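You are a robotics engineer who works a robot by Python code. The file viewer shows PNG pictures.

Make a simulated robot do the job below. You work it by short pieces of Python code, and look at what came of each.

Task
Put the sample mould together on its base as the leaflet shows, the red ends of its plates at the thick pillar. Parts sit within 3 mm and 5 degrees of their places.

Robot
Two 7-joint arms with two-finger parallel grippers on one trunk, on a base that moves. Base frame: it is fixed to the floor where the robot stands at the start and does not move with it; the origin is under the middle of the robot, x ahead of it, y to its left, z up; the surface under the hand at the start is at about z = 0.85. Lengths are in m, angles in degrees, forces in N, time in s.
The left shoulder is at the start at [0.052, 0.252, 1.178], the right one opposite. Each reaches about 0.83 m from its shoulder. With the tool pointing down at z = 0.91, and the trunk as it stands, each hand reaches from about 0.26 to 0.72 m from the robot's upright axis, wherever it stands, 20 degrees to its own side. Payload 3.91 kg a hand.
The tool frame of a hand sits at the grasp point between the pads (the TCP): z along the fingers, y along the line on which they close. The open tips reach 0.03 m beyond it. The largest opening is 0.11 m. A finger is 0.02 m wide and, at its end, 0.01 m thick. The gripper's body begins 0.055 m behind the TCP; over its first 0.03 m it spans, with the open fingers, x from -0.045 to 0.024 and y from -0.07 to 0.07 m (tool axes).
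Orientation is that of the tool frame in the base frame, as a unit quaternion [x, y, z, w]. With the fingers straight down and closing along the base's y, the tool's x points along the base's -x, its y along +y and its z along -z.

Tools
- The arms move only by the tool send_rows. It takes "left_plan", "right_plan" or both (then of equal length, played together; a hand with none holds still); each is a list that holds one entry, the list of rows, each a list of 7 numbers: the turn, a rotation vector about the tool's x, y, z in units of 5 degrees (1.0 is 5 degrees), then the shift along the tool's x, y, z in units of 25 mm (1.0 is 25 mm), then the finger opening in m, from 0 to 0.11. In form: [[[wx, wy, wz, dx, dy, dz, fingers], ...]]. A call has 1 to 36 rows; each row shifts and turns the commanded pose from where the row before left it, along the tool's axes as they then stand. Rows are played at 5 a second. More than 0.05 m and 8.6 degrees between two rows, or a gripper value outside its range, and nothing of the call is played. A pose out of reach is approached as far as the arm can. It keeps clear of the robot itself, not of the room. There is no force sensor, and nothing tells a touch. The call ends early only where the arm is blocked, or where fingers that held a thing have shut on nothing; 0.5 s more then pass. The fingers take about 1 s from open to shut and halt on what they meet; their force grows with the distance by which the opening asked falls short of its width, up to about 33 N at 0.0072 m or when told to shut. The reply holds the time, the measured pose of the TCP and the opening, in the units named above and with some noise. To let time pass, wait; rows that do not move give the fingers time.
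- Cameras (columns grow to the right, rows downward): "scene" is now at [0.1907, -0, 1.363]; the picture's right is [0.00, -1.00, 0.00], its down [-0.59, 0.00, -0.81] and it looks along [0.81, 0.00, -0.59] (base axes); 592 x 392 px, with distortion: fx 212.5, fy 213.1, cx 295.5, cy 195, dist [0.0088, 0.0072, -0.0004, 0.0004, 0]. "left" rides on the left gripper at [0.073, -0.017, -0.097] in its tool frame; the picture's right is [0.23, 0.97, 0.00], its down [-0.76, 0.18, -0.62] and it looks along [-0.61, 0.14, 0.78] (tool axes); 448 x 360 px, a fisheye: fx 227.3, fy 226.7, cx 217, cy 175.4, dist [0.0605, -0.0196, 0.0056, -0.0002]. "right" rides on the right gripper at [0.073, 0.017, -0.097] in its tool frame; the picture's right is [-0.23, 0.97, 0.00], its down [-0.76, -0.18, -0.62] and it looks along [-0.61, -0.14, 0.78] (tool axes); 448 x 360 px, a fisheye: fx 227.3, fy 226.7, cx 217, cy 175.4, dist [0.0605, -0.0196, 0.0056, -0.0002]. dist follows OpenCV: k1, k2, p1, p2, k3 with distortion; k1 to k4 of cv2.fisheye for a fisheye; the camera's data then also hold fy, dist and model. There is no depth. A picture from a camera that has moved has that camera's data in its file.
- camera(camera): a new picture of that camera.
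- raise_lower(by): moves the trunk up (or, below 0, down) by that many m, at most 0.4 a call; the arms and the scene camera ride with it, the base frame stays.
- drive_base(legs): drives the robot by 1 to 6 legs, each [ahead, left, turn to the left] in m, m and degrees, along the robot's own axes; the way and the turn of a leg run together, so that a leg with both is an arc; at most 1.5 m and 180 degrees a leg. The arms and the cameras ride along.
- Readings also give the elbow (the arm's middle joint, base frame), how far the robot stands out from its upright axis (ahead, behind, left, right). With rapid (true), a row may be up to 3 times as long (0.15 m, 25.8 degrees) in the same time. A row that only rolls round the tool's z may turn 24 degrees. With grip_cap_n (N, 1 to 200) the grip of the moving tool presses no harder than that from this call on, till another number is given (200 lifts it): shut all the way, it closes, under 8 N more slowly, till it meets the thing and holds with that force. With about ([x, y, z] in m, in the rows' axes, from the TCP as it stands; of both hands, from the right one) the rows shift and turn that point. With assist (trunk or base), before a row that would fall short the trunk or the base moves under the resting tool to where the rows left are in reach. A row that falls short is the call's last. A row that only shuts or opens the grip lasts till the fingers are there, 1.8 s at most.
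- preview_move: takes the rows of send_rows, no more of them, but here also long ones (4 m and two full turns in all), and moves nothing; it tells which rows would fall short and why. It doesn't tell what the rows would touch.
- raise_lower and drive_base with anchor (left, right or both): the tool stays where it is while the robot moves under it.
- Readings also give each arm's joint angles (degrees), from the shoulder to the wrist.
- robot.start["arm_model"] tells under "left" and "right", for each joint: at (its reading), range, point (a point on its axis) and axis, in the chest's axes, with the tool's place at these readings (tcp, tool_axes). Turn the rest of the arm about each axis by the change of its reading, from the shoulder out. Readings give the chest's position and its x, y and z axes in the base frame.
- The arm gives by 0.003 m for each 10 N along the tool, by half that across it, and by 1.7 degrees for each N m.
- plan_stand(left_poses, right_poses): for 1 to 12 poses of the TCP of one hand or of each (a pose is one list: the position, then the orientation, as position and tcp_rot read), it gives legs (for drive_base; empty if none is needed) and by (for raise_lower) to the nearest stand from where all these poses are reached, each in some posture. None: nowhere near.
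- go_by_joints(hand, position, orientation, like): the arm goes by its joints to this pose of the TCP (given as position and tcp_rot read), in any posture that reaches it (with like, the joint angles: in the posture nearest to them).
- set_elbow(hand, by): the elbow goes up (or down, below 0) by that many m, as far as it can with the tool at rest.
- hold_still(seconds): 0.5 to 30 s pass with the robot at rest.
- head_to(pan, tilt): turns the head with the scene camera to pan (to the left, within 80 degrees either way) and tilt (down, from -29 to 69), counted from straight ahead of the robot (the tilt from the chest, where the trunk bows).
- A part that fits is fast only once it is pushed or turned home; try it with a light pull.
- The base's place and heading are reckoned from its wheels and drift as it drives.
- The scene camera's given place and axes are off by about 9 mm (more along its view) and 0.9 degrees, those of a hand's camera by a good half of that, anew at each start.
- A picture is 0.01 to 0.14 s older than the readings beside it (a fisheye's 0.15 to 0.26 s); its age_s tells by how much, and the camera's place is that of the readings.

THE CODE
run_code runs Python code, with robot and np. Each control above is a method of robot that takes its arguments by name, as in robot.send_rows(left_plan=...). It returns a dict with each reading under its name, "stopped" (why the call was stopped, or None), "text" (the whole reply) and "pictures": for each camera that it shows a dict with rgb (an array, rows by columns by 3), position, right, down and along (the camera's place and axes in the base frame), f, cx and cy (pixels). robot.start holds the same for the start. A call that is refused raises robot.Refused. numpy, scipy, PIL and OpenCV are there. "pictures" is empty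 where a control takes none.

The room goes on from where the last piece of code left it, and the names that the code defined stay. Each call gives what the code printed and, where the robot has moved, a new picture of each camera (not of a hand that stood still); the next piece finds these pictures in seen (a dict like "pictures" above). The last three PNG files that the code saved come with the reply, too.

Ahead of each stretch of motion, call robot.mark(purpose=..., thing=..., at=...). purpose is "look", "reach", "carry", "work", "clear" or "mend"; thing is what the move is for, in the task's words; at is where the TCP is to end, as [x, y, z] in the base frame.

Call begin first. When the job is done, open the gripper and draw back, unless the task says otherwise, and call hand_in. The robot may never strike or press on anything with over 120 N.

Request:
begin()

```text
The code runs in /workdir/runs/start0.
time: 0.0
left_position: [0.2837, 0.0941, 1.239]
left_tcp_rot: [-0.002, 1.0, -0.001, 0.001]
left_grip_width: 0.1101
left_joint angles: [144.9, 29.8, -73.6, 119.2, 131.3, -101.6, 98.2]
left_elbow: [0.3012, 0.3925, 1.3471]
right_position: [0.3674, -0.2279, 1.1962]
right_tcp_rot: [0.0, 1.0, 0.0, 0.0]
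right_grip_width: 0.11
right_joint angles: [8.4, 144.3, 35.7, 118.5, -38.5, 75.0, -134.0]
right_elbow: [0.1452, -0.4298, 1.446]
trunk travel left (down, up): [-0.438, 0.076]
robot x, y, heading: [-0.0027, 0.0017, -0.3]
stands out: [0.42, 0.28, 0.461, 0.51]
chest position: [0.0339, -0.0008, 1.1854]
chest axes: [[0.9245, 0.0, -0.3811], [0.0, 1.0, 0.0], [0.3811, 0.0, 0.9245]]
head pan, tilt: [0.0, 36.4]
at 0 s; pictures: scene, right, left
```

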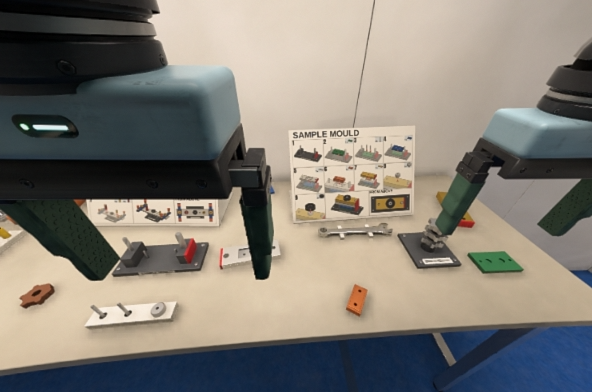

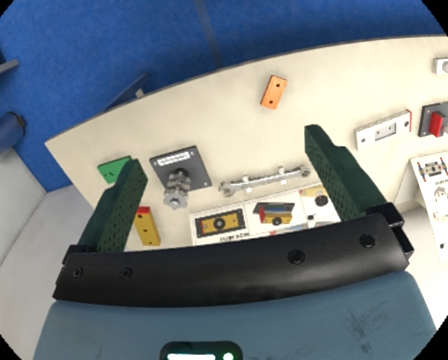

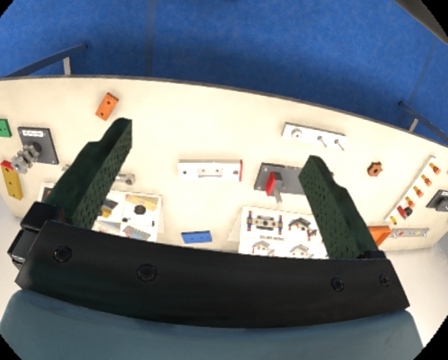

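```python
import cv2, os, json
from PIL import Image
print(robot.start.keys())
print(robot.start['text'])
for k,v in robot.start['pictures'].items():
    print(k, {a:(b if a!='rgb' else b.shape) for a,b in v.items()})
def up(p, name, box=None, s=3):
    im = p['rgb'] if isinstance(p,dict) else p
    if box is not None:
        x0,y0,x1,y1=box
        im = im[y0:y1,x0:x1]
    im = cv2.resize(np.ascontiguousarray(im), None, fx=s, fy=s, interpolation=cv2.INTER_CUBIC)
    Image.fromarray(im).save(name)
P=robot.start['pictures']
up(P['scene'],'a.png',(280,115,430,245),8)
up(P['left'],'b.png',None,3)
up(P['right'],'c.png',None,3)
print(robot.start['arm_model'])
```

```text
dict_keys(['stopped', 'text', 'time', 'left_position', 'left_tcp_rot', 'left_grip_width', 'left_joint angles', 'left_elbow', 'right_position', 'right_tcp_rot', 'right_grip_width', 'right_joint angles', 'right_elbow', 'trunk travel left (down, up)', 'robot x, y, heading', 'stands out', 'chest position', 'chest axes', 'head pan, tilt', 'pictures', 'arm_model'])
time: 0.0
left_position: [0.2837, 0.0941, 1.239]
left_tcp_rot: [-0.002, 1.0, -0.001, 0.001]
left_grip_width: 0.1101
left_joint angles: [144.9, 29.8, -73.6, 119.2, 131.3, -101.6, 98.2]
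left_elbow: [0.3012, 0.3925, 1.3471]
right_position: [0.3674, -0.2279, 1.1962]
right_tcp_rot: [0.0, 1.0, 0.0, 0.0]
right_grip_width: 0.11
right_joint angles: [8.4, 144.3, 35.7, 118.5, -38.5, 75.0, -134.0]
right_elbow: [0.1452, -0.4298, 1.446]
trunk travel left (down, up): [-0.438, 0.076]
robot x, y, heading: [-0.0027, 0.0017, -0.3]
stands out: [0.42, 0.28, 0.461, 0.51]
chest position: [0.0339, -0.0008, 1.1854]
chest axes: [[0.9245, 0.0, -0.3811], [0.0, 1.0, 0.0], [0.3811, 0.0, 0.9245]]
head pan, tilt: [0.0, 36.4]
scene {'position': array([ 0.1907, -0.    ,  1.363 ]), 'right': array([ 0., -1.,  0.]), 'down': array([-0.5931,  0.    , -0.8051]), 'along': array([ 0.8051,  0.    , -0.5931]), 'f': 212.5, 'cx': 295.5, 'cy': 195.0, 'fy': 213.1, 'dist': array([ 0.0088,  0.0072, -0.0004,  0.0004,  0.    ]), 'model': 'radial', 'age_s': 0.048, 'rgb': (392, 592, 3)}
right {'position': array([ 0.2962, -0.2105,  1.2967]), 'right': array([2.274e-01, 9.737e-01, 1.000e-04]), 'down': array([ 0.7611, -0.1778,  0.6237]), 'along': array([ 0.6074, -0.1418, -0.7816]), 'f': 227.3, 'cx': 217.0, 'cy': 175.4, 'fy': 226.7, 'dist': array([ 0.0605, -0.0196,  0.0056, -0.0002]), 'model': 'fisheye', 'age_s': 0.218, 'rgb': (360, 448, 3)}
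left {'position': array([0.2105, 0.0789, 1.3367]), 'right': array([-0.2276,  0.9737, -0.0025]), 'down': array([0.7606, 0.1794, 0.6239]), 'along': array([ 0.608 ,  0.1401, -0.7815]), 'f': 227.3, 'cx': 217.0, 'cy': 175.4, 'fy': 226.7, 'dist': array([ 0.0605, -0.0196,  0.0056, -0.0002]), 'model': 'fisheye', 'age_s': 0.192, 'rgb': (360, 448, 3)}
{'left': {'at': [144.87, 29.76, -73.65, 119.18, 131.33, -101.63, 98.18], 'range': [[-66.0, 170.0], [-23.0, 147.0], [-147.0, 147.0], [2.0, 144.0], [-164.0, 164.0], [-115.0, 115.0], [-172.0, 172.0]], 'point': [[0.02, 0.182, 0.0], [0.02, 0.252, 0.0], [0.0699, 0.3016, 0.0709], [0.1876, 0.3922, 0.2528], [0.1811, 0.2977, 0.2928], [0.1382, 0.0952, 0.3211], [0.1592, 0.0951, 0.2703]], 'axis': [[0.0, -1.0, 0.0], [-0.8178, 0.0, 0.5755], [-0.4996, -0.4963, -0.71], [0.8651, -0.2445, -0.4379], [0.2053, 0.9693, -0.1355], [-0.9149, 0.1409, -0.3782], [-0.3818, 0.0021, 0.9242]], 'slides': [False, False, False, False, False, False, False], 'tcp': [0.2108, 0.0948, 0.1455], 'tool_axes': [[-0.9243, -0.0014, -0.3818], [-0.0005, 1.0, -0.0025], [0.3818, -0.0021, -0.9242]]}, 'right': {'at': [8.36, 144.27, 35.73, 118.52, -38.52, 75.01, -133.96], 'range': [[-66.0, 170.0], [-23.0, 147.0], [-147.0, 147.0], [2.0, 144.0], [-164.0, 164.0], [-115.0, 115.0], [-172.0, 172.0]], 'point': [[0.02, -0.182, 0.0], [0.02, -0.252, 0.0], [0.0082, -0.3103, 0.0802], [0.0033, -0.4321, 0.281], [0.0816, -0.3724, 0.3103], [0.2317, -0.2271, 0.3138], [0.2527, -0.2271, 0.2629]], 'axis': [[0.0, -1.0, 0.0], [-0.9894, 0.0, -0.1454], [-0.1181, -0.584, 0.8032], [-0.6467, 0.659, 0.3841], [0.7185, 0.6953, 0.0167], [-0.6654, 0.6942, -0.2744], [0.3813, 0.0, -0.9244]], 'slides': [False, False, False, False, False, False, False], 'tcp': [0.3042, -0.2271, 0.1381], 'tool_axes': [[-0.9244, 0.0, -0.3813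], [0.0, 1.0, 0.0], [0.3813, 0.0, -0.9244]]}}
at 0 s; pictures: a.png, b.png, c.png
```

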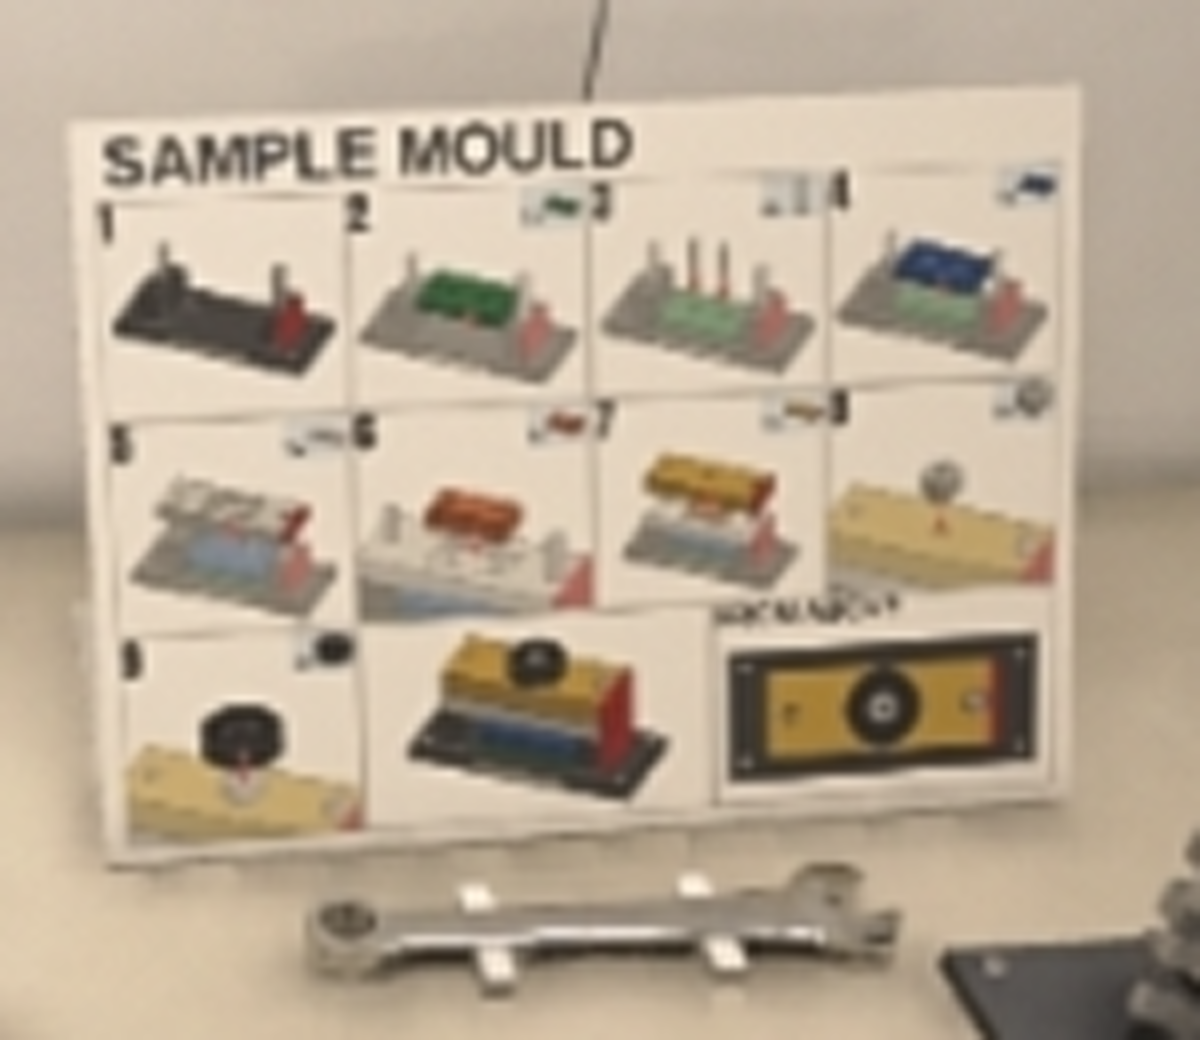

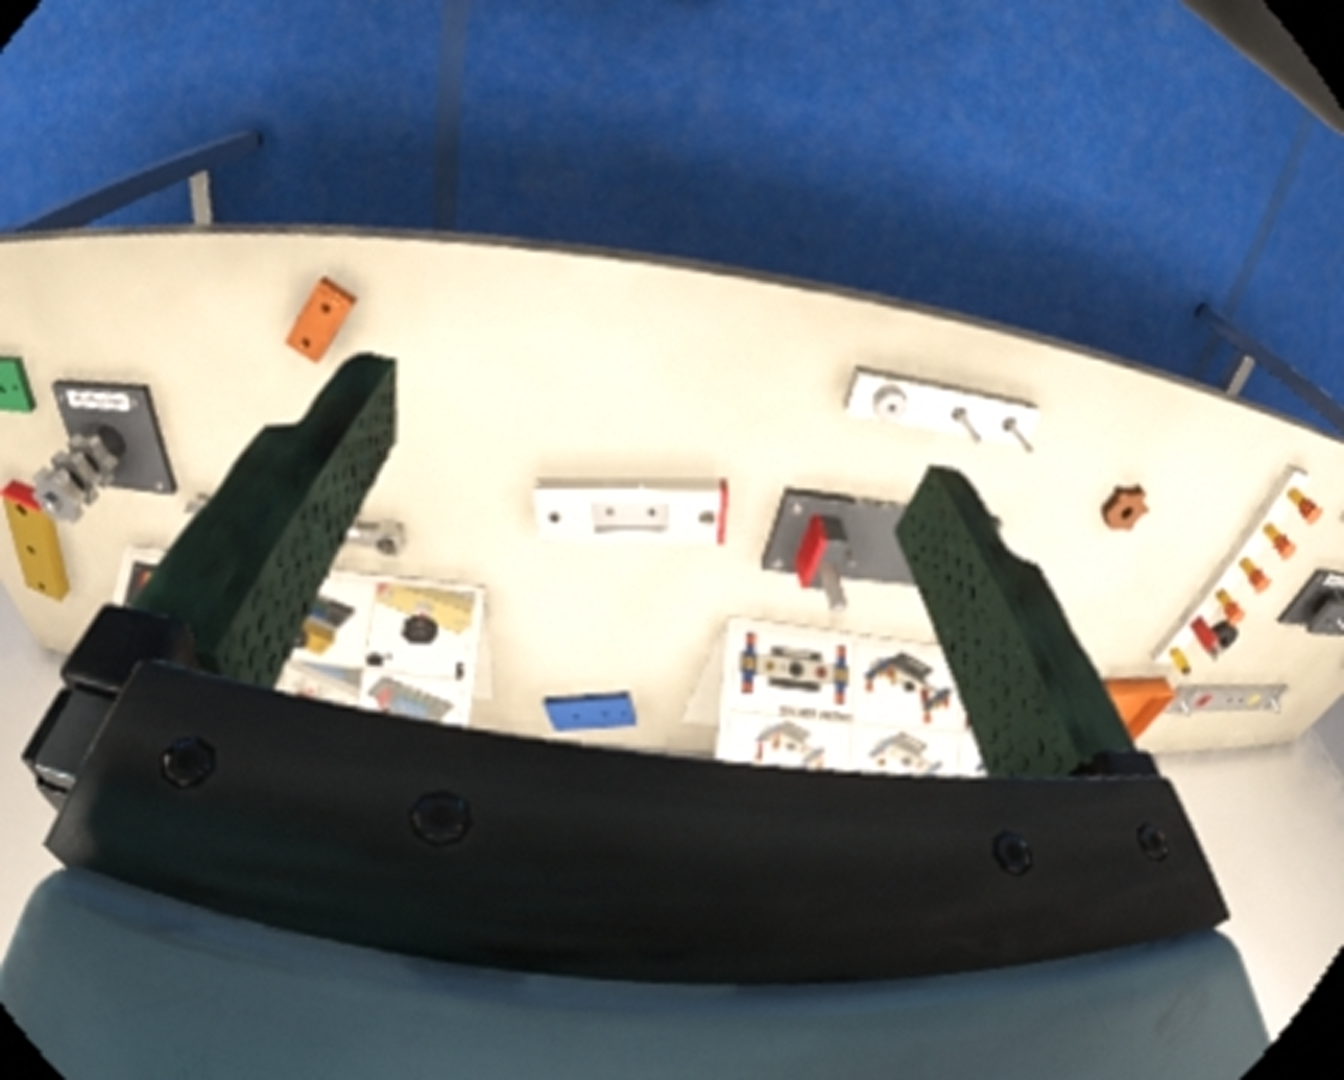

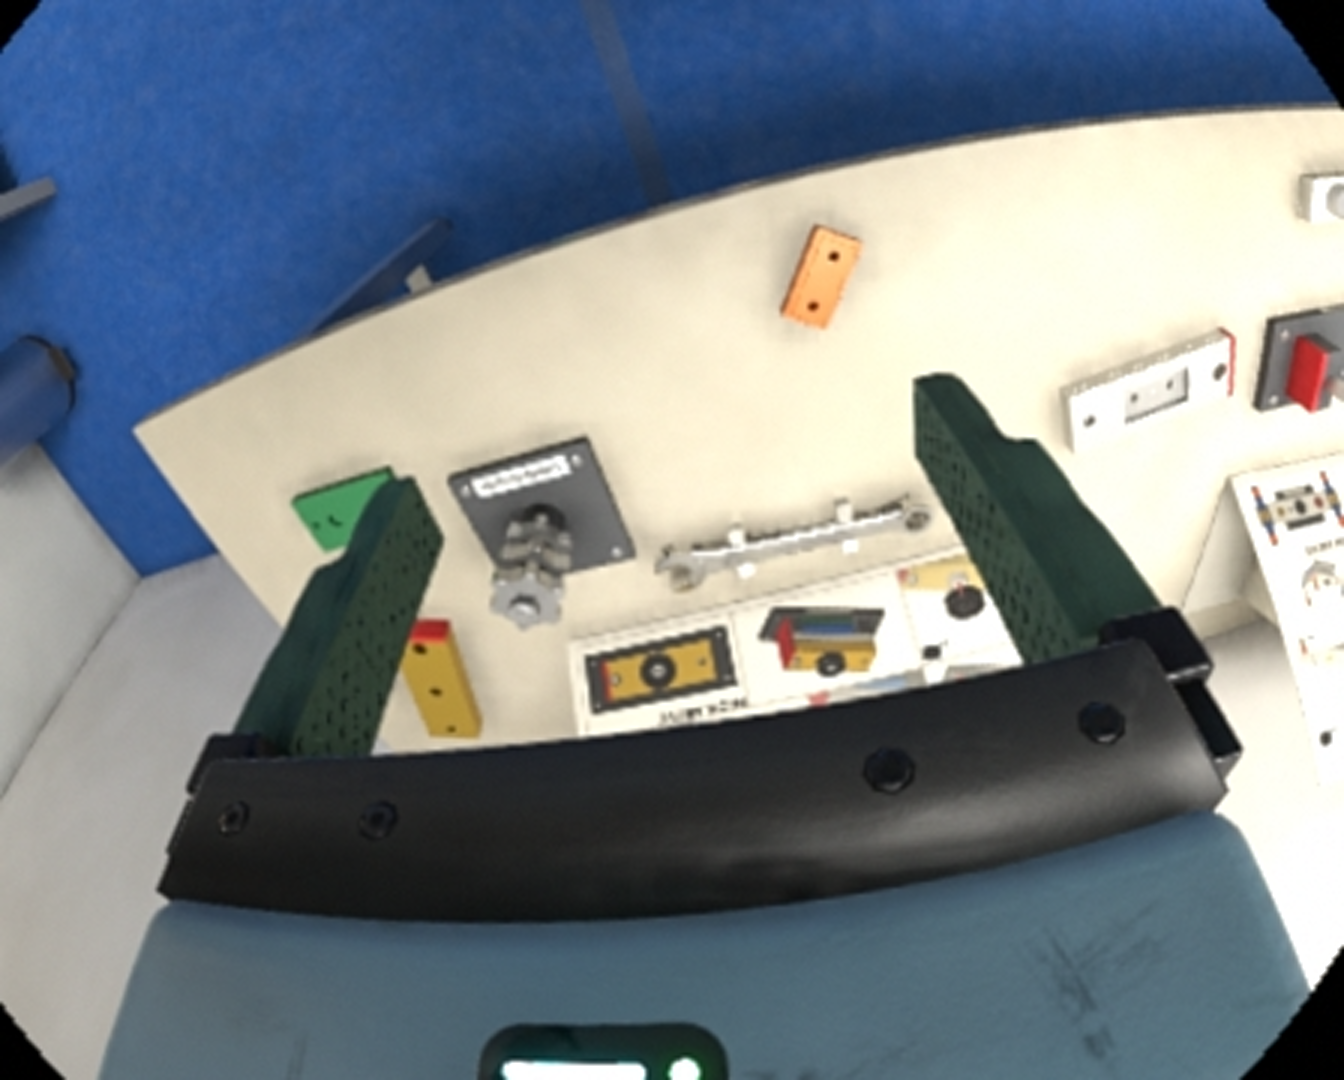

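```python
from scipy.spatial.transform import Rotation as Rot
def cam_R(p):
    R=np.stack([p['right'],p['down'],p['along']],1).astype(float)
    u,s,vt=np.linalg.svd(R); return u@vt
def proj(p, X):
    X=np.atleast_2d(np.asarray(X,float))
    c=(X-p['position'])@cam_R(p)
    return proj_c(p,c)
def proj_c(p,c):
    d=p['dist']
    if p['model']=='fisheye':
        r=np.hypot(c[:,0],c[:,1]); th=np.arctan2(r,c[:,2])
        td=th*(1+d[0]*th**2+d[1]*th**4+d[2]*th**6+d[3]*th**8)
        s=td/np.maximum(r,1e-12)
        x=c[:,0]*s;y=c[:,1]*s
    else:
        z=np.maximum(c[:,2],1e-3)
        a=c[:,0]/z;b=c[:,1]/z;r2=a*a+b*b
        k=1+d[0]*r2+d[1]*r2**2+d[4]*r2**3
        x=a*k+2*d[2]*a*b+d[3]*(r2+2*a*a); y=b*k+d[2]*(r2+2*b*b)+2*d[3]*a*b
    return np.stack([p['f']*x+p['cx'],p['fy']*y+p['cy']],1)
def ray_c(p,uv):
    uv=np.atleast_2d(np.asarray(uv,float))
    K=np.array([[p['f'],0,p['cx']],[0,p['fy'],p['cy']],[0,0,1]])
    if p['model']=='fisheye':
        x=(uv[:,0]-p['cx'])/p['f'];y=(uv[:,1]-p['cy'])/p['fy'];td=np.hypot(x,y);th=td.copy();d=p['dist']
        for i in range(20):
            f=th*(1+d[0]*th**2+d[1]*th**4+d[2]*th**6+d[3]*th**8)-td
            g=1+3*d[0]*th**2+5*d[1]*th**4+7*d[2]*th**6+9*d[3]*th**8
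            th-=f/g
        s=np.sin(th)/np.maximum(td,1e-12)
        return np.stack([x*s,y*s,np.cos(th)],1)
    n=cv2.undistortPoints(uv.reshape(-1,1,2),K,np.asarray(p['dist'])).reshape(-1,2)
    v=np.c_[n,np.ones(len(n))]; return v/np.linalg.norm(v,axis=1,keepdims=True)
def ray(p,uv): return ray_c(p,uv)@cam_R(p).T
def onz(p,uv,z):
    d=ray(p,uv); t=(z-p['position'][2])/d[:,2]; return p['position']+d*t[:,None]
def tri(*obs):
    A=np.zeros((3,3));b=np.zeros(3);L=[]
    for p,uv in obs:
        d=ray(p,uv)[0];M=np.eye(3)-np.outer(d,d);A+=M;b+=M@p['position'];L.append((M,p['position']))
    X=np.linalg.solve(A,b)
    return X,[float(np.linalg.norm(M@(X-o))) for M,o in L]
def ortho(p,xr,yr,z,res=0.001,name=None,grid=0.05):
    # picture: up = +x, left = +y
    xs=np.arange(xr[1],xr[0],-res); ys=np.arange(yr[1],yr[0],-res)
    Y,X=np.meshgrid(ys,xs)
    uv=proj(p,np.c_[X.ravel(),Y.ravel(),np.full(X.size,z)]).astype(np.float32)
    im=cv2.remap(p['rgb'],uv[:,0].reshape(X.shape),uv[:,1].reshape(X.shape),cv2.INTER_CUBIC)
    im=np.clip(im,0,255).astype(np.uint8)
    if grid:
        for x in np.arange(np.ceil(xr[0]/grid)*grid,xr[1],grid):
            r=int(round((xr[1]-x)/res)); cv2.line(im,(0,r),(12,r),(255,0,255),1); cv2.putText(im,'%.3f'%x,(14,r+4),0,0.4,(255,0,255),1)
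            for y in np.arange(np.ceil(yr[0]/grid)*grid,yr[1],grid):
                c=int(round((yr[1]-y)/res)); cv2.circle(im,(c,r),1,(255,0,255),-1)
        for y in np.arange(np.ceil(yr[0]/grid)*grid,yr[1],grid):
            c=int(round((yr[1]-y)/res)); cv2.line(im,(c,0),(c,12),(255,0,255),1); cv2.putText(im,'%.3f'%y,(c-20,24),0,0.4,(255,0,255),1)
    if name: Image.fromarray(im).save(name)
    return im
def shot(cam,n=6):
    ps=[robot.camera(camera=cam)['pictures'][cam] for i in range(n)]
    p=dict(ps[-1]); p['rgb']=np.mean([q['rgb'].astype(np.float32) for q in ps],0).round().astype(np.uint8)
    for k in ['position','right','down','along']: p[k]=np.mean([q[k] for q in ps],0)
    return p
np.set_printoptions(precision=4,suppress=True,linewidth=150)
r=robot.camera(camera='scene'); print(r.keys()); print(r['text'])
S0=shot('scene');L0=shot('left');R0=shot('right')
ortho(S0,(0.25,1.0),(-0.8,1.0),0.85,0.00125,'a.png',0.1)
ortho(L0,(0.25,1.0),(-0.7,1.1),0.85,0.00125,'b.png',0.1)
ortho(R0,(0.25,1.0),(-0.8,1.0),0.85,0.00125,'c.png',0.1)
print(robot.camera(camera='scene')['text'])
```

```text
dict_keys(['stopped', 'text', 'taken', 'pictures'])
taken
taken
at 0 s; pictures: a.png, b.png, c.png
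```

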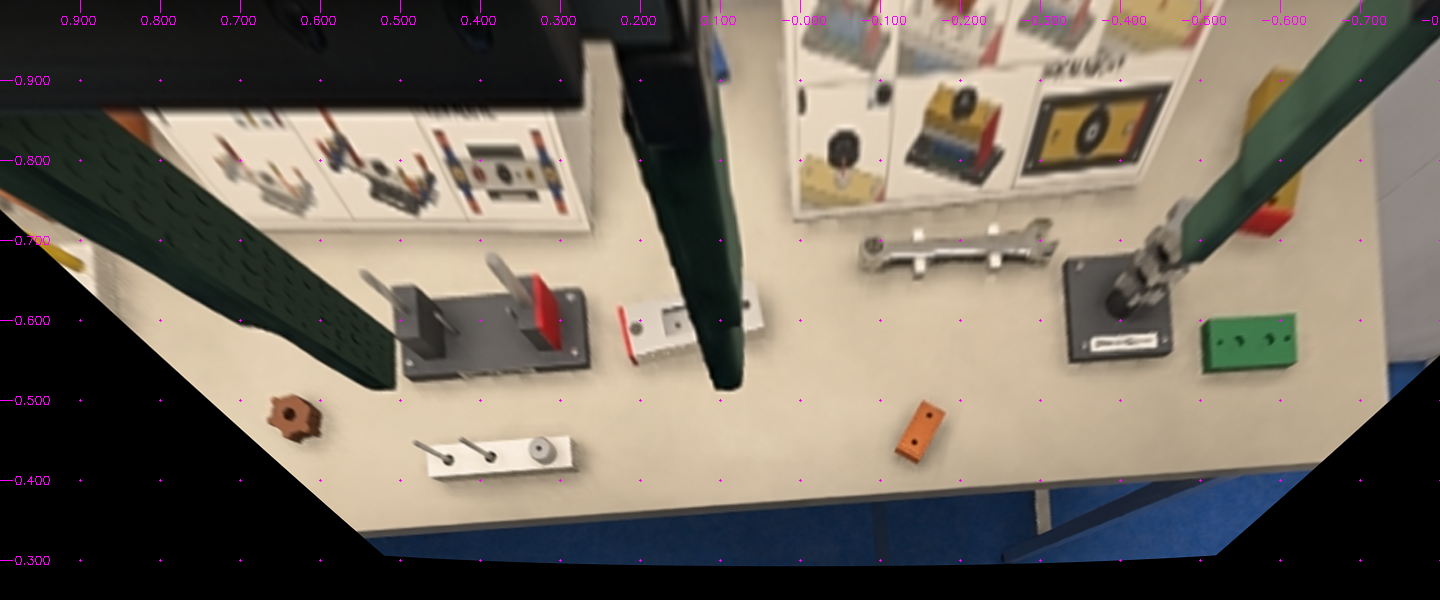

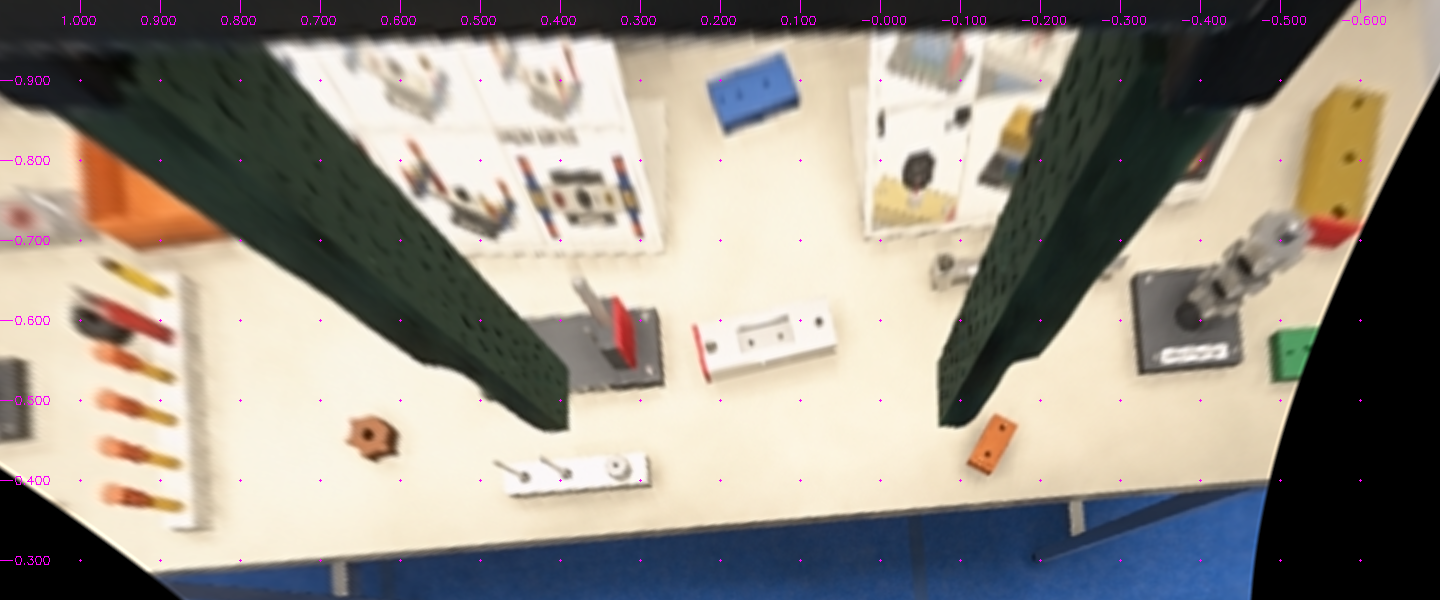

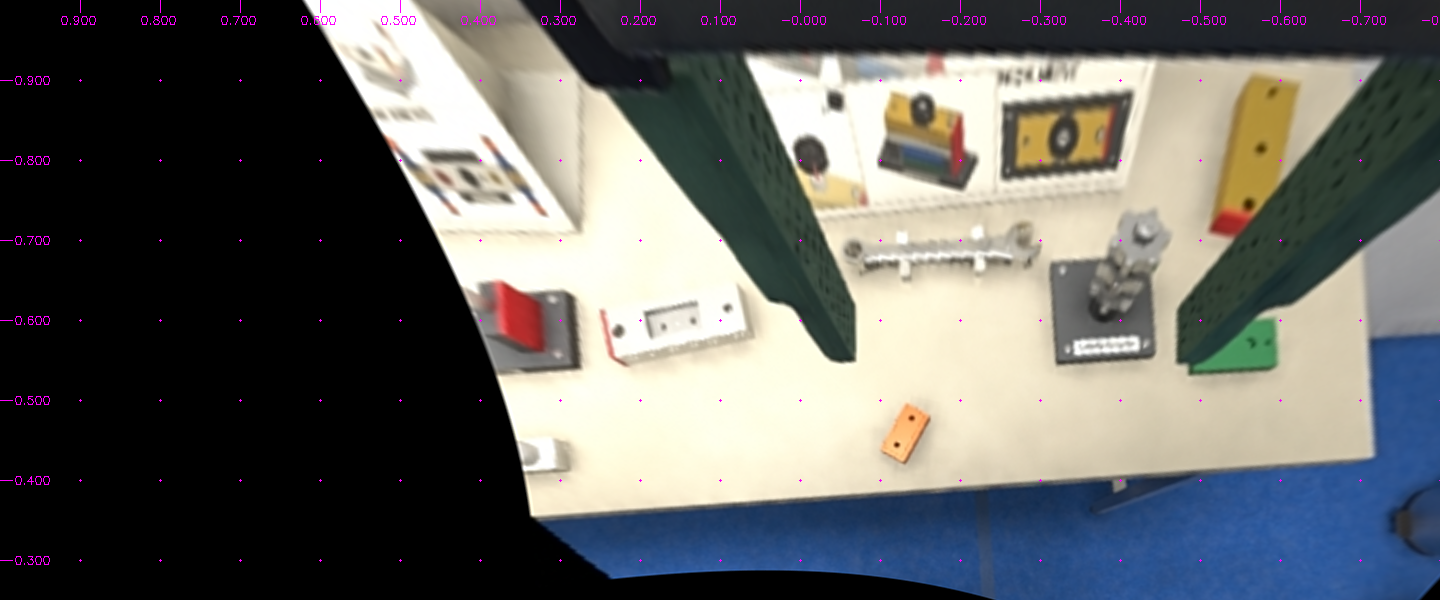

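```python
import time
ps=[robot.camera(camera='left')['pictures']['left'] for i in range(6)]
for p in ps: print(p['position'],p['right'],p['along'])
print(np.std([p['rgb'].astype(float) for p in ps],0).mean())
def Rdown(yaw): # tool down, turned by yaw about base z from the default
    return Rot.from_euler('z',yaw,degrees=True)*Rot.from_quat([0,1,0,0])
def pose(p,yaw): return list(map(float,p))+list(map(float,Rdown(yaw).as_quat()))
for nm,kw in dict(green_R=dict(right_poses=[pose([0.57,-0.55,0.885],90)]),
                  green_R2=dict(right_poses=[pose([0.57,-0.55,0.885],-90)]),
                  yellow_R=dict(right_poses=[pose([0.79,-0.56,0.885],-15)]),
                  gy=dict(left_poses=[pose([0.57,-0.55,0.885],-90)],right_poses=[pose([0.79,-0.56,0.885],-15)]),
                  blue_L=dict(left_poses=[pose([0.89,0.16,0.885],-70)]),
                  blue_L2=dict(left_poses=[pose([0.89,0.16,0.885],110)]),
                  blue_R=dict(right_poses=[pose([0.89,0.16,0.885],110)]),
                  base_L=dict(left_poses=[pose([0.57,0.385,0.9],-86),pose([0.57,0.385,1.05],-86)]),
                  base_L2=dict(left_poses=[pose([0.57,0.385,0.9],94),pose([0.57,0.385,1.05],94)]),
                  ).items():
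    try: print(nm, robot.plan_stand(**kw)['text'])
    except Exception as e: print(nm,e)
up(S0,'a.png',(280,115,430,245),8)
up(S0,'b.png',(0,190,300,340),4)
up(L0,'c.png',(340,130,448,260),8)
```

```text
[0.2105 0.0789 1.3367] [-0.2276  0.9737 -0.0025] [ 0.608   0.1401 -0.7815]
[0.2105 0.0789 1.3367] [-0.2276  0.9737 -0.0025] [ 0.608   0.1401 -0.7815]
[0.2105 0.0789 1.3367] [-0.2276  0.9737 -0.0025] [ 0.608   0.1401 -0.7815]
[0.2105 0.0789 1.3367] [-0.2276  0.9737 -0.0025] [ 0.608   0.1401 -0.7815]
[0.2105 0.0789 1.3367] [-0.2276  0.9737 -0.0025] [ 0.608   0.1401 -0.7815]
[0.2105 0.0789 1.3367] [-0.2276  0.9737 -0.0025] [ 0.608   0.1401 -0.7815]
2.134106890379666
green_R legs: [[0.075, -0.075, 0.0]]
by: 0.0
green_R2 legs: [[0.075, -0.075, 0.0]]
by: 0.0
yellow_R legs: [[0.3, -0.075, 0.0]]
by: 0.0
gy legs: [[0.3, -0.375, 0.0]]
by: 0.0
blue_L legs: [[0.225, 0.0, 0.0], [0.0, 0.0, -30.0]]
by: 0.0
blue_L2 legs: [[0.225, 0.0, 0.0], [0.0, 0.0, -30.0]]
by: 0.0
blue_R legs: [[0.225, 0.225, 0.0], [0.0, 0.0, 30.0]]
by: 0.0
base_L legs: [[0.075, 0.0, 0.0]]
by: 0.0
base_L2 legs: [[0.075, 0.0, 0.0]]
by: 0.0
at 0 s; pictures: scene, a.png, b.png, c.png
```

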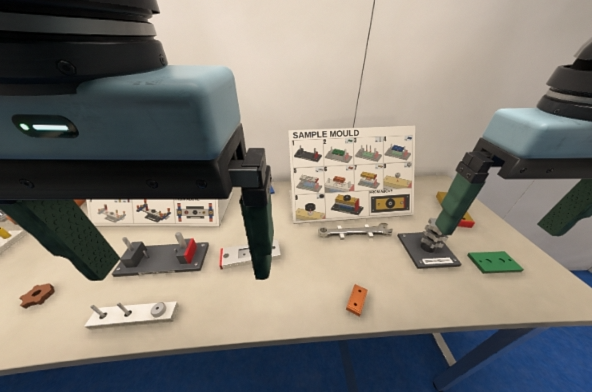

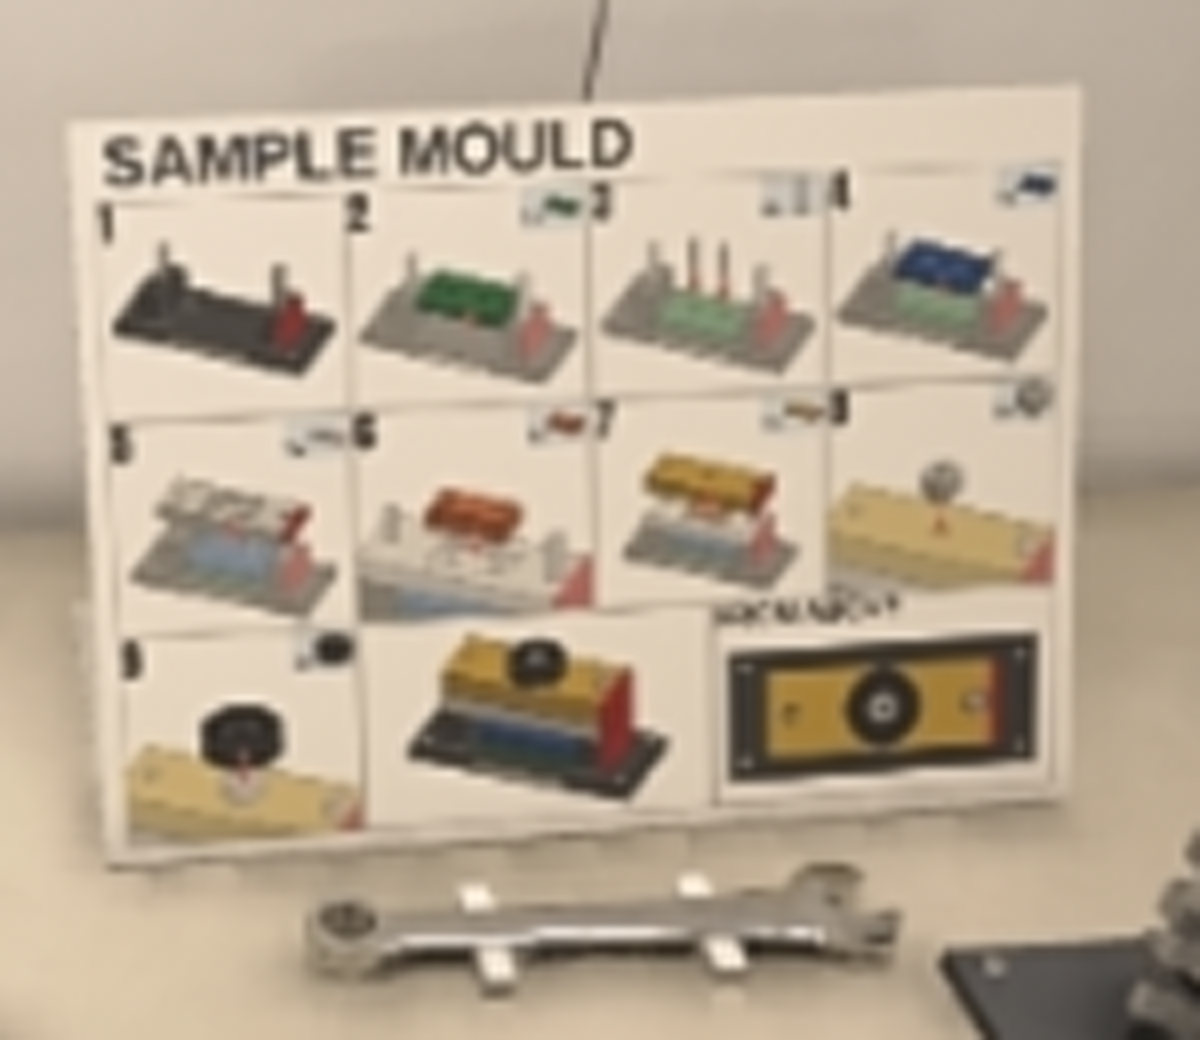

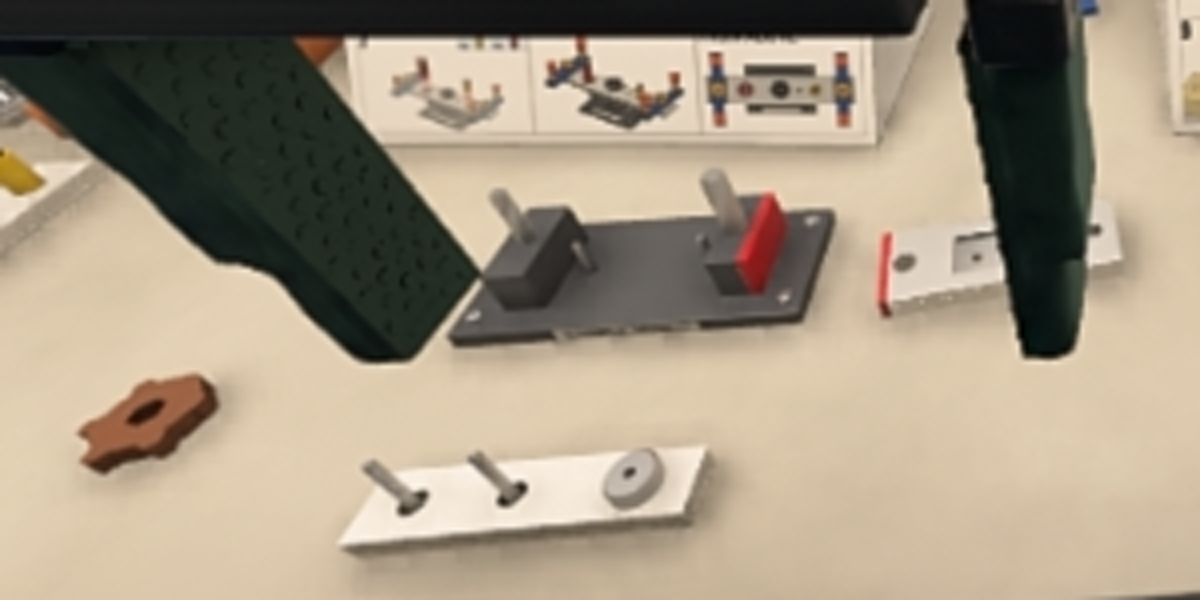

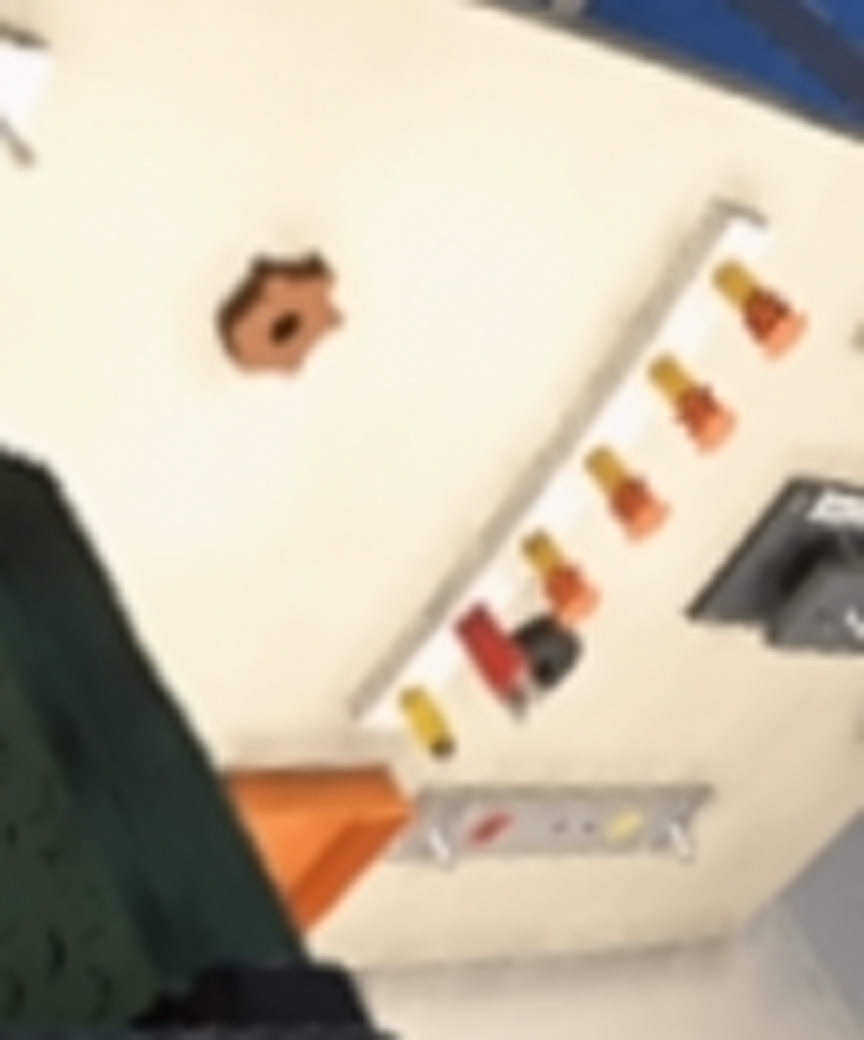

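```python
robot.mark(purpose="look",thing="green plate and the room in front of the bench",at=[0.3674,-0.2279,1.1962])
r=robot.head_to(pan=-20,tilt=62)
print(r['text']); last=r
S1=shot('scene')
up(S1,'a.png',None,2.5)
```

```text
time: 1.0
left_position: [0.2837, 0.0941, 1.239]
left_tcp_rot: [-0.002, 1.0, -0.001, 0.001]
left_grip_width: 0.1101
left_joint angles: [144.9, 29.8, -73.6, 119.2, 131.3, -101.6, 98.2]
left_elbow: [0.3043, 0.3949, 1.348]
right_position: [0.3674, -0.2279, 1.1962]
right_tcp_rot: [0.0, 1.0, 0.0, 0.0]
right_grip_width: 0.11
right_joint angles: [8.4, 144.3, 35.7, 118.5, -38.5, 75.0, -134.0]
right_elbow: [0.1452, -0.4298, 1.446]
trunk travel left (down, up): [-0.438, 0.076]
robot x, y, heading: [-0.0027, 0.0017, -0.3]
stands out: [0.42, 0.28, 0.461, 0.51]
chest position: [0.0339, -0.0008, 1.1854]
chest axes: [[0.9246, 0.0, -0.3811], [0.0, 1.0, 0.0], [0.3811, 0.0, 0.9246]]
head pan, tilt: [-2.5, 39.7]
cut short: leg 1
at 1 s; pictures: scene, a.png
```

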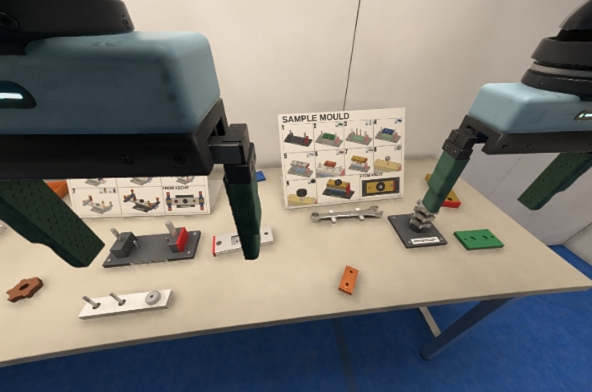

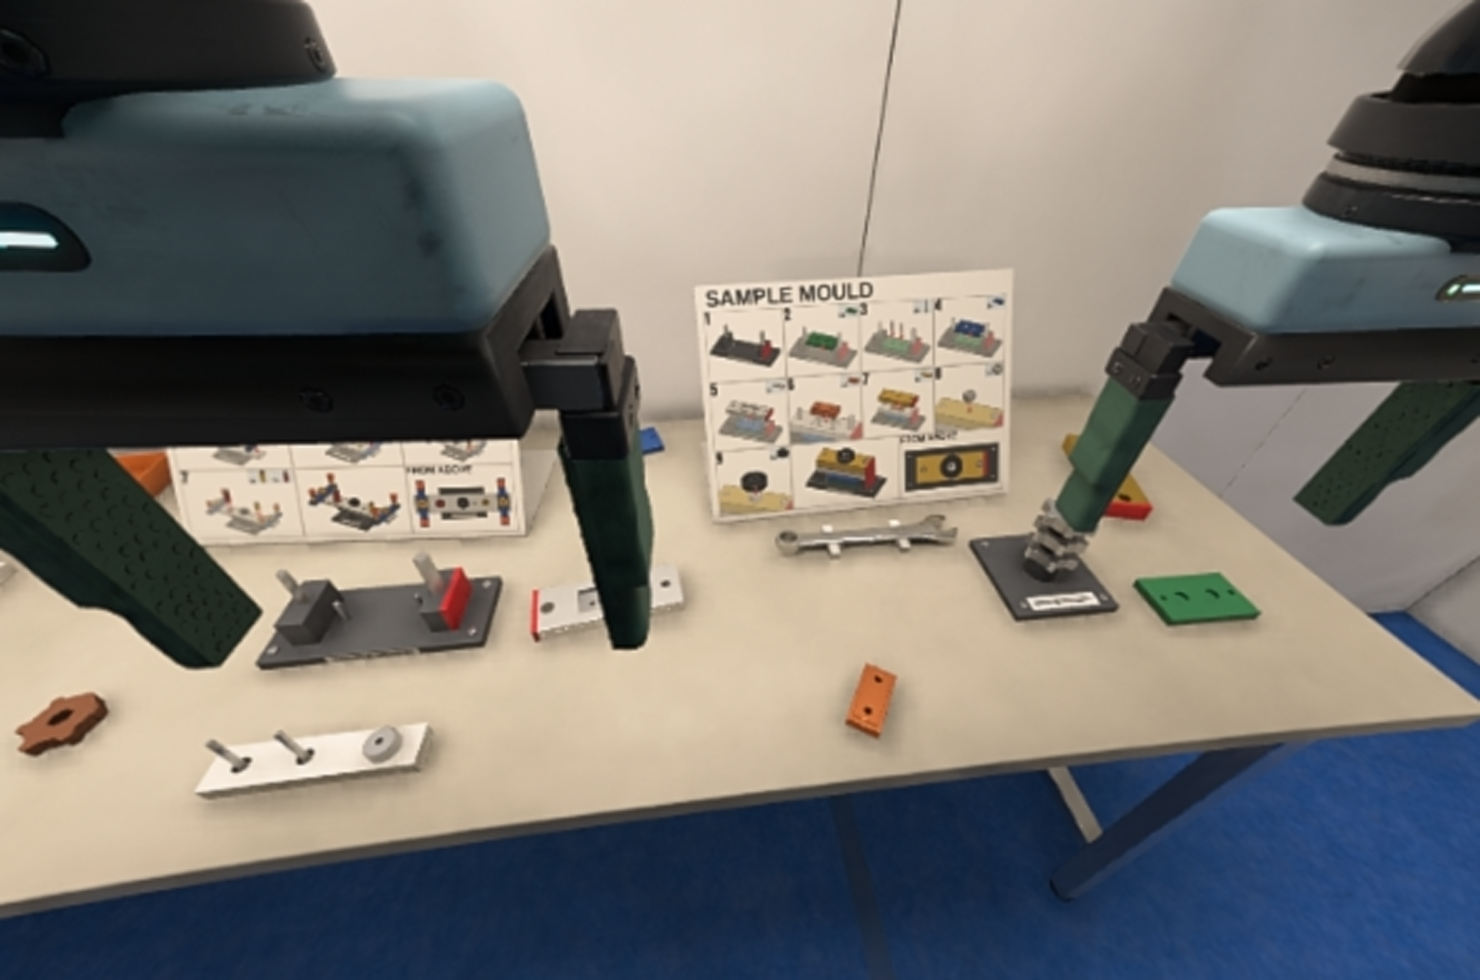

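```python
print(r['stopped'], [k for k in r.keys()])
from scipy.spatial.transform import Slerp
from scipy.optimize import least_squares
AM=robot.start['arm_model']
def fk(hand,q,st=None):
    st=st or last
    m=AM[hand]; T=np.eye(4); pts=[]
    for i in range(7):
        a=np.array(m['axis'][i]);a=a/np.linalg.norm(a);p=np.array(m['point'][i])
        pts.append(T[:3,:3]@p+T[:3,3])
        R=Rot.from_rotvec(a*np.radians(q[i]-m['at'][i])).as_matrix();E=np.eye(4);E[:3,:3]=R;E[:3,3]=p-R@p;T=T@E
    C=np.array(st['chest axes']).T;c=np.array(st['chest position'])
    tcp=T[:3,:3]@np.array(m['tcp'])+T[:3,3];Rt=T[:3,:3]@np.array(m['tool_axes']).T
    return C@tcp+c,C@Rt,np.array(pts)@C.T+c
def cur(hand): return np.array(last[hand+'_position'],float),Rot.from_quat(last[hand+'_tcp_rot'])
def path(p0,R0,wps,v=0.2,w=38,blend=0.04,nmin=2,n=None):
    # wps: list of (pos,Rot). smooth path, eased in and out; gives poses per row
    Pp=[np.array(p0,float)]+[np.array(a[0],float) for a in wps];Rr=[R0]+[a[1] for a in wps]
    dur=[max(np.linalg.norm(Pp[i+1]-Pp[i])/v,np.degrees((Rr[i].inv()*Rr[i+1]).magnitude())/w,1e-4) for i in range(len(wps))]
    ts=np.r_[0,np.cumsum(dur)];T=ts[-1];sl=Slerp(ts,Rot.concatenate(Rr));Pp=np.array(Pp)
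    lin=lambda t:np.array([np.interp(t,ts,Pp[:,k]) for k in range(3)])
    def at(t):
        for i in range(1,len(ts)-1):
            b=min(blend/v,dur[i-1]/2,dur[i]/2)
            if abs(t-ts[i])<b:
                u=(t-ts[i]+b)/(2*b); return (1-u)**2*lin(ts[i]-b)+2*u*(1-u)*Pp[i]+u*u*lin(ts[i]+b)
        return lin(t)
    ta=min(0.5,T)
    N=n or max(nmin,int(np.ceil((T+ta)/0.2)))
    f=ta/(T+ta);u=np.linspace(0,1,2001);vel=np.minimum(1,np.minimum(u,1-u)/f);s=np.cumsum(vel);s=(s-s[0])/(s[-1]-s[0])
    tt=np.clip(np.interp(np.arange(1,N+1)/N,u,s)*T,0,T)
    return [(at(t),sl(t)) for t in tt]
def rows_of(p0,R0,poses,g):
    rows=[];p=np.array(p0,float);R=R0
    gs=g if hasattr(g,'__len__') else [g]*len(poses)
    for (q,Q),gg in zip(poses,gs):
        rows.append([float(x) for x in np.r_[np.degrees((R.inv()*Q).as_rotvec())/5,R.inv().apply(q-p)/0.025,gg]]);p=q;R=Q
    return rows
G={'left':0.11,'right':0.11}
def plan(hand,wps,g=None,start=None,**kw):
    p0,R0=start or cur(hand);ps=path(p0,R0,wps,**kw)
    if g is None: gs=G[hand]
    else: gs=list(np.interp(np.arange(1,len(ps)+1),[0,max(1,len(ps)*0.6)],[G[hand],g]))
    return rows_of(p0,R0,ps,gs)
def yawtilt(R):
    M=R.as_matrix();yaw=np.degrees(np.arctan2(-M[1,0],-M[0,0]));return round(yaw,2),np.degrees(M[:2,2]).round(2)
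def show(h):
    p,R=cur(h);print(h,p,yawtilt(R),'grip',last[h+'_grip_width'],'q',last[h+'_joint angles'],'elbow',last[h+'_elbow'])
def send(left=None,right=None,**kw):
    global last
    a={}
    if left is not None:a['left_plan']=[left]
    if right is not None:a['right_plan']=[right]
    r=robot.send_rows(**a,**kw);last=r
    extra=[l for l in r['text'].split('\n') if l.split(':')[0] not in robot.start]
    print('t',r['time'],'stopped',r['stopped'],extra,'chest',r['chest position'],'base',r['robot x, y, heading'])
    for h,x in (('left',left),('right',right)):
        if x is not None: G[h]=x[-1][6];show(h)
    return r
def prev(left=None,right=None):
    a={}
    if left is not None:a['left_plan']=[left]
    if right is not None:a['right_plan']=[right]
    t=robot.preview_move(**a)['text'];print(len(left or right),'rows:',t);return t
for h in ['left','right']:
    p,Rt,pts=fk(h,last[h+'_joint angles']);print(p);print(pts)
rows=plan('left',[([0.42,0.38,1.10],Rdown(0))]);prev(left=rows)
rows=plan('left',[([0.42,0.38,1.10],Rdown(0)),([0.50,0.40,1.0],Rdown(0))]);prev(left=rows)
rows=plan('left',[([0.42,0.38,1.10],Rdown(0)),([0.55,0.42,1.0],Rdown(-86))]);prev(left=rows)
for yw in (90,-90):
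    rows=plan('right',[([0.55,-0.52,1.05],Rdown(yw)),([0.565,-0.545,0.885],Rdown(yw))]);prev(right=rows)
```

```text
None ['stopped', 'text', 'time', 'left_position', 'left_tcp_rot', 'left_grip_width', 'left_joint angles', 'left_elbow', 'right_position', 'right_tcp_rot', 'right_grip_width', 'right_joint angles', 'right_elbow', 'trunk travel left (down, up)', 'robot x, y, heading', 'stands out', 'chest position', 'chest axes', 'head pan, tilt', 'cut short', 'pictures']
[0.2842 0.094  1.2399]
[[0.0524 0.1812 1.1778]
 [0.0524 0.2512 1.1778]
 [0.1255 0.3009 1.2243]
 [0.3035 0.3916 1.3477]
 [0.3127 0.2971 1.3873]
 [0.2838 0.0947 1.4299]
 [0.2839 0.0945 1.375 ]]
[ 0.3679 -0.2279  1.1973]
[[ 0.0524 -0.1828  1.1778]
 [ 0.0524 -0.2528  1.1778]
 [ 0.072  -0.3111  1.2565]
 [ 0.1439 -0.4328  1.4441]
 [ 0.2275 -0.3731  1.4414]
 [ 0.3677 -0.2279  1.3874]
 [ 0.3677 -0.2279  1.3324]]
12 rows: every row is in reach
15 rows: every row is in reach
23 rows: every row is in reach
19 rows: right hand would fall short: row 7, 8, 9, 10, 11, 12, 13, 14, 15, 16, 17, 19 (row 7: joint 7 at its end (1 is at the shoulder); short by 0.017 m and 4.0 degrees; another posture of the arm reaches the last pose; with assist the robot looks for a place from which the rows are in reach)
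19 rows: every row is in reach
at 1 s; pictures: scene
```

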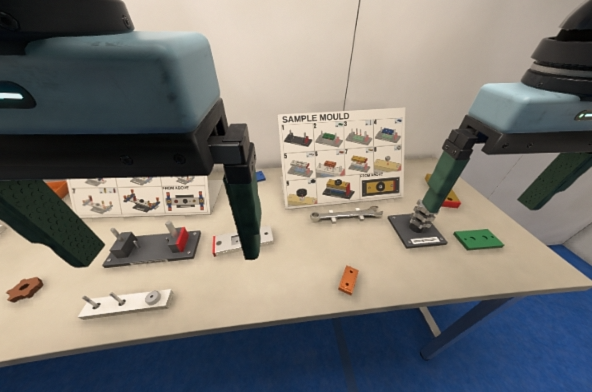

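```python
def both(lw,rw,lg=None,rg=None,**kw):
    n=max(len(plan('left',lw,**kw)),len(plan('right',rw,**kw)))
    return plan('left',lw,g=lg,n=n,**kw),plan('right',rw,g=rg,n=n,**kw)
PIC={}
def snap(name,cam,n=6):
    p=shot(cam,n);p['cam']=cam;p['st']={k:v for k,v in last.items() if k not in('pictures',)};PIC[name]=p;return p
st0={k:v for k,v in robot.start.items() if k!='pictures'}
for nm,p,c in (('S0',S0,'scene'),('L0',L0,'left'),('R0',R0,'right')): p['cam']=c;p['st']=st0;PIC[nm]=p
S1['cam']='scene';S1['st']=last;PIC['S1']=S1
a,b=both([([0.37,0.33,1.07],Rdown(0))],[([0.48,-0.46,1.08],Rdown(-40))])
t=prev(a,b)
if t=='every row is in reach':
    robot.mark(purpose="reach",thing="green plate",at=[0.48,-0.46,1.08])
    send(a,b)
    snap('L1','left');snap('R1','right');snap('S2','scene')
    up(PIC['L1'],'a.png',None,3);up(PIC['R1'],'b.png',None,3);up(PIC['S2'],'c.png',None,2.5)
```

```text
11 rows: every row is in reach
t 3.7 stopped None ["left joints allow a turn about the tool's z of: [220.0, -110.0]", "right joints allow a turn about the tool's z of: [310.0, -50.0]"] chest [0.0339, 0.0002, 1.1846] base [-0.0027, 0.0017, -0.3]
left [0.3701 0.3301 1.0723] (np.float64(0.11), array([ 0.11, -0.11])) grip 0.1101 q [120.3, 73.2, -82.2, 127.5, 101.3, -100.6, 55.6] elbow [0.1784, 0.5625, 1.1986]
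right [ 0.4789 -0.4595  1.0818] (np.float64(-39.99), array([0.15, 0.07])) grip 0.11 q [-9.5, 124.7, 23.1, 93.3, -60.9, 75.9, -123.9] elbow [0.1839, -0.5162, 1.3335]
at 4 s; pictures: scene, right, left, a.png, b.png, c.png
```

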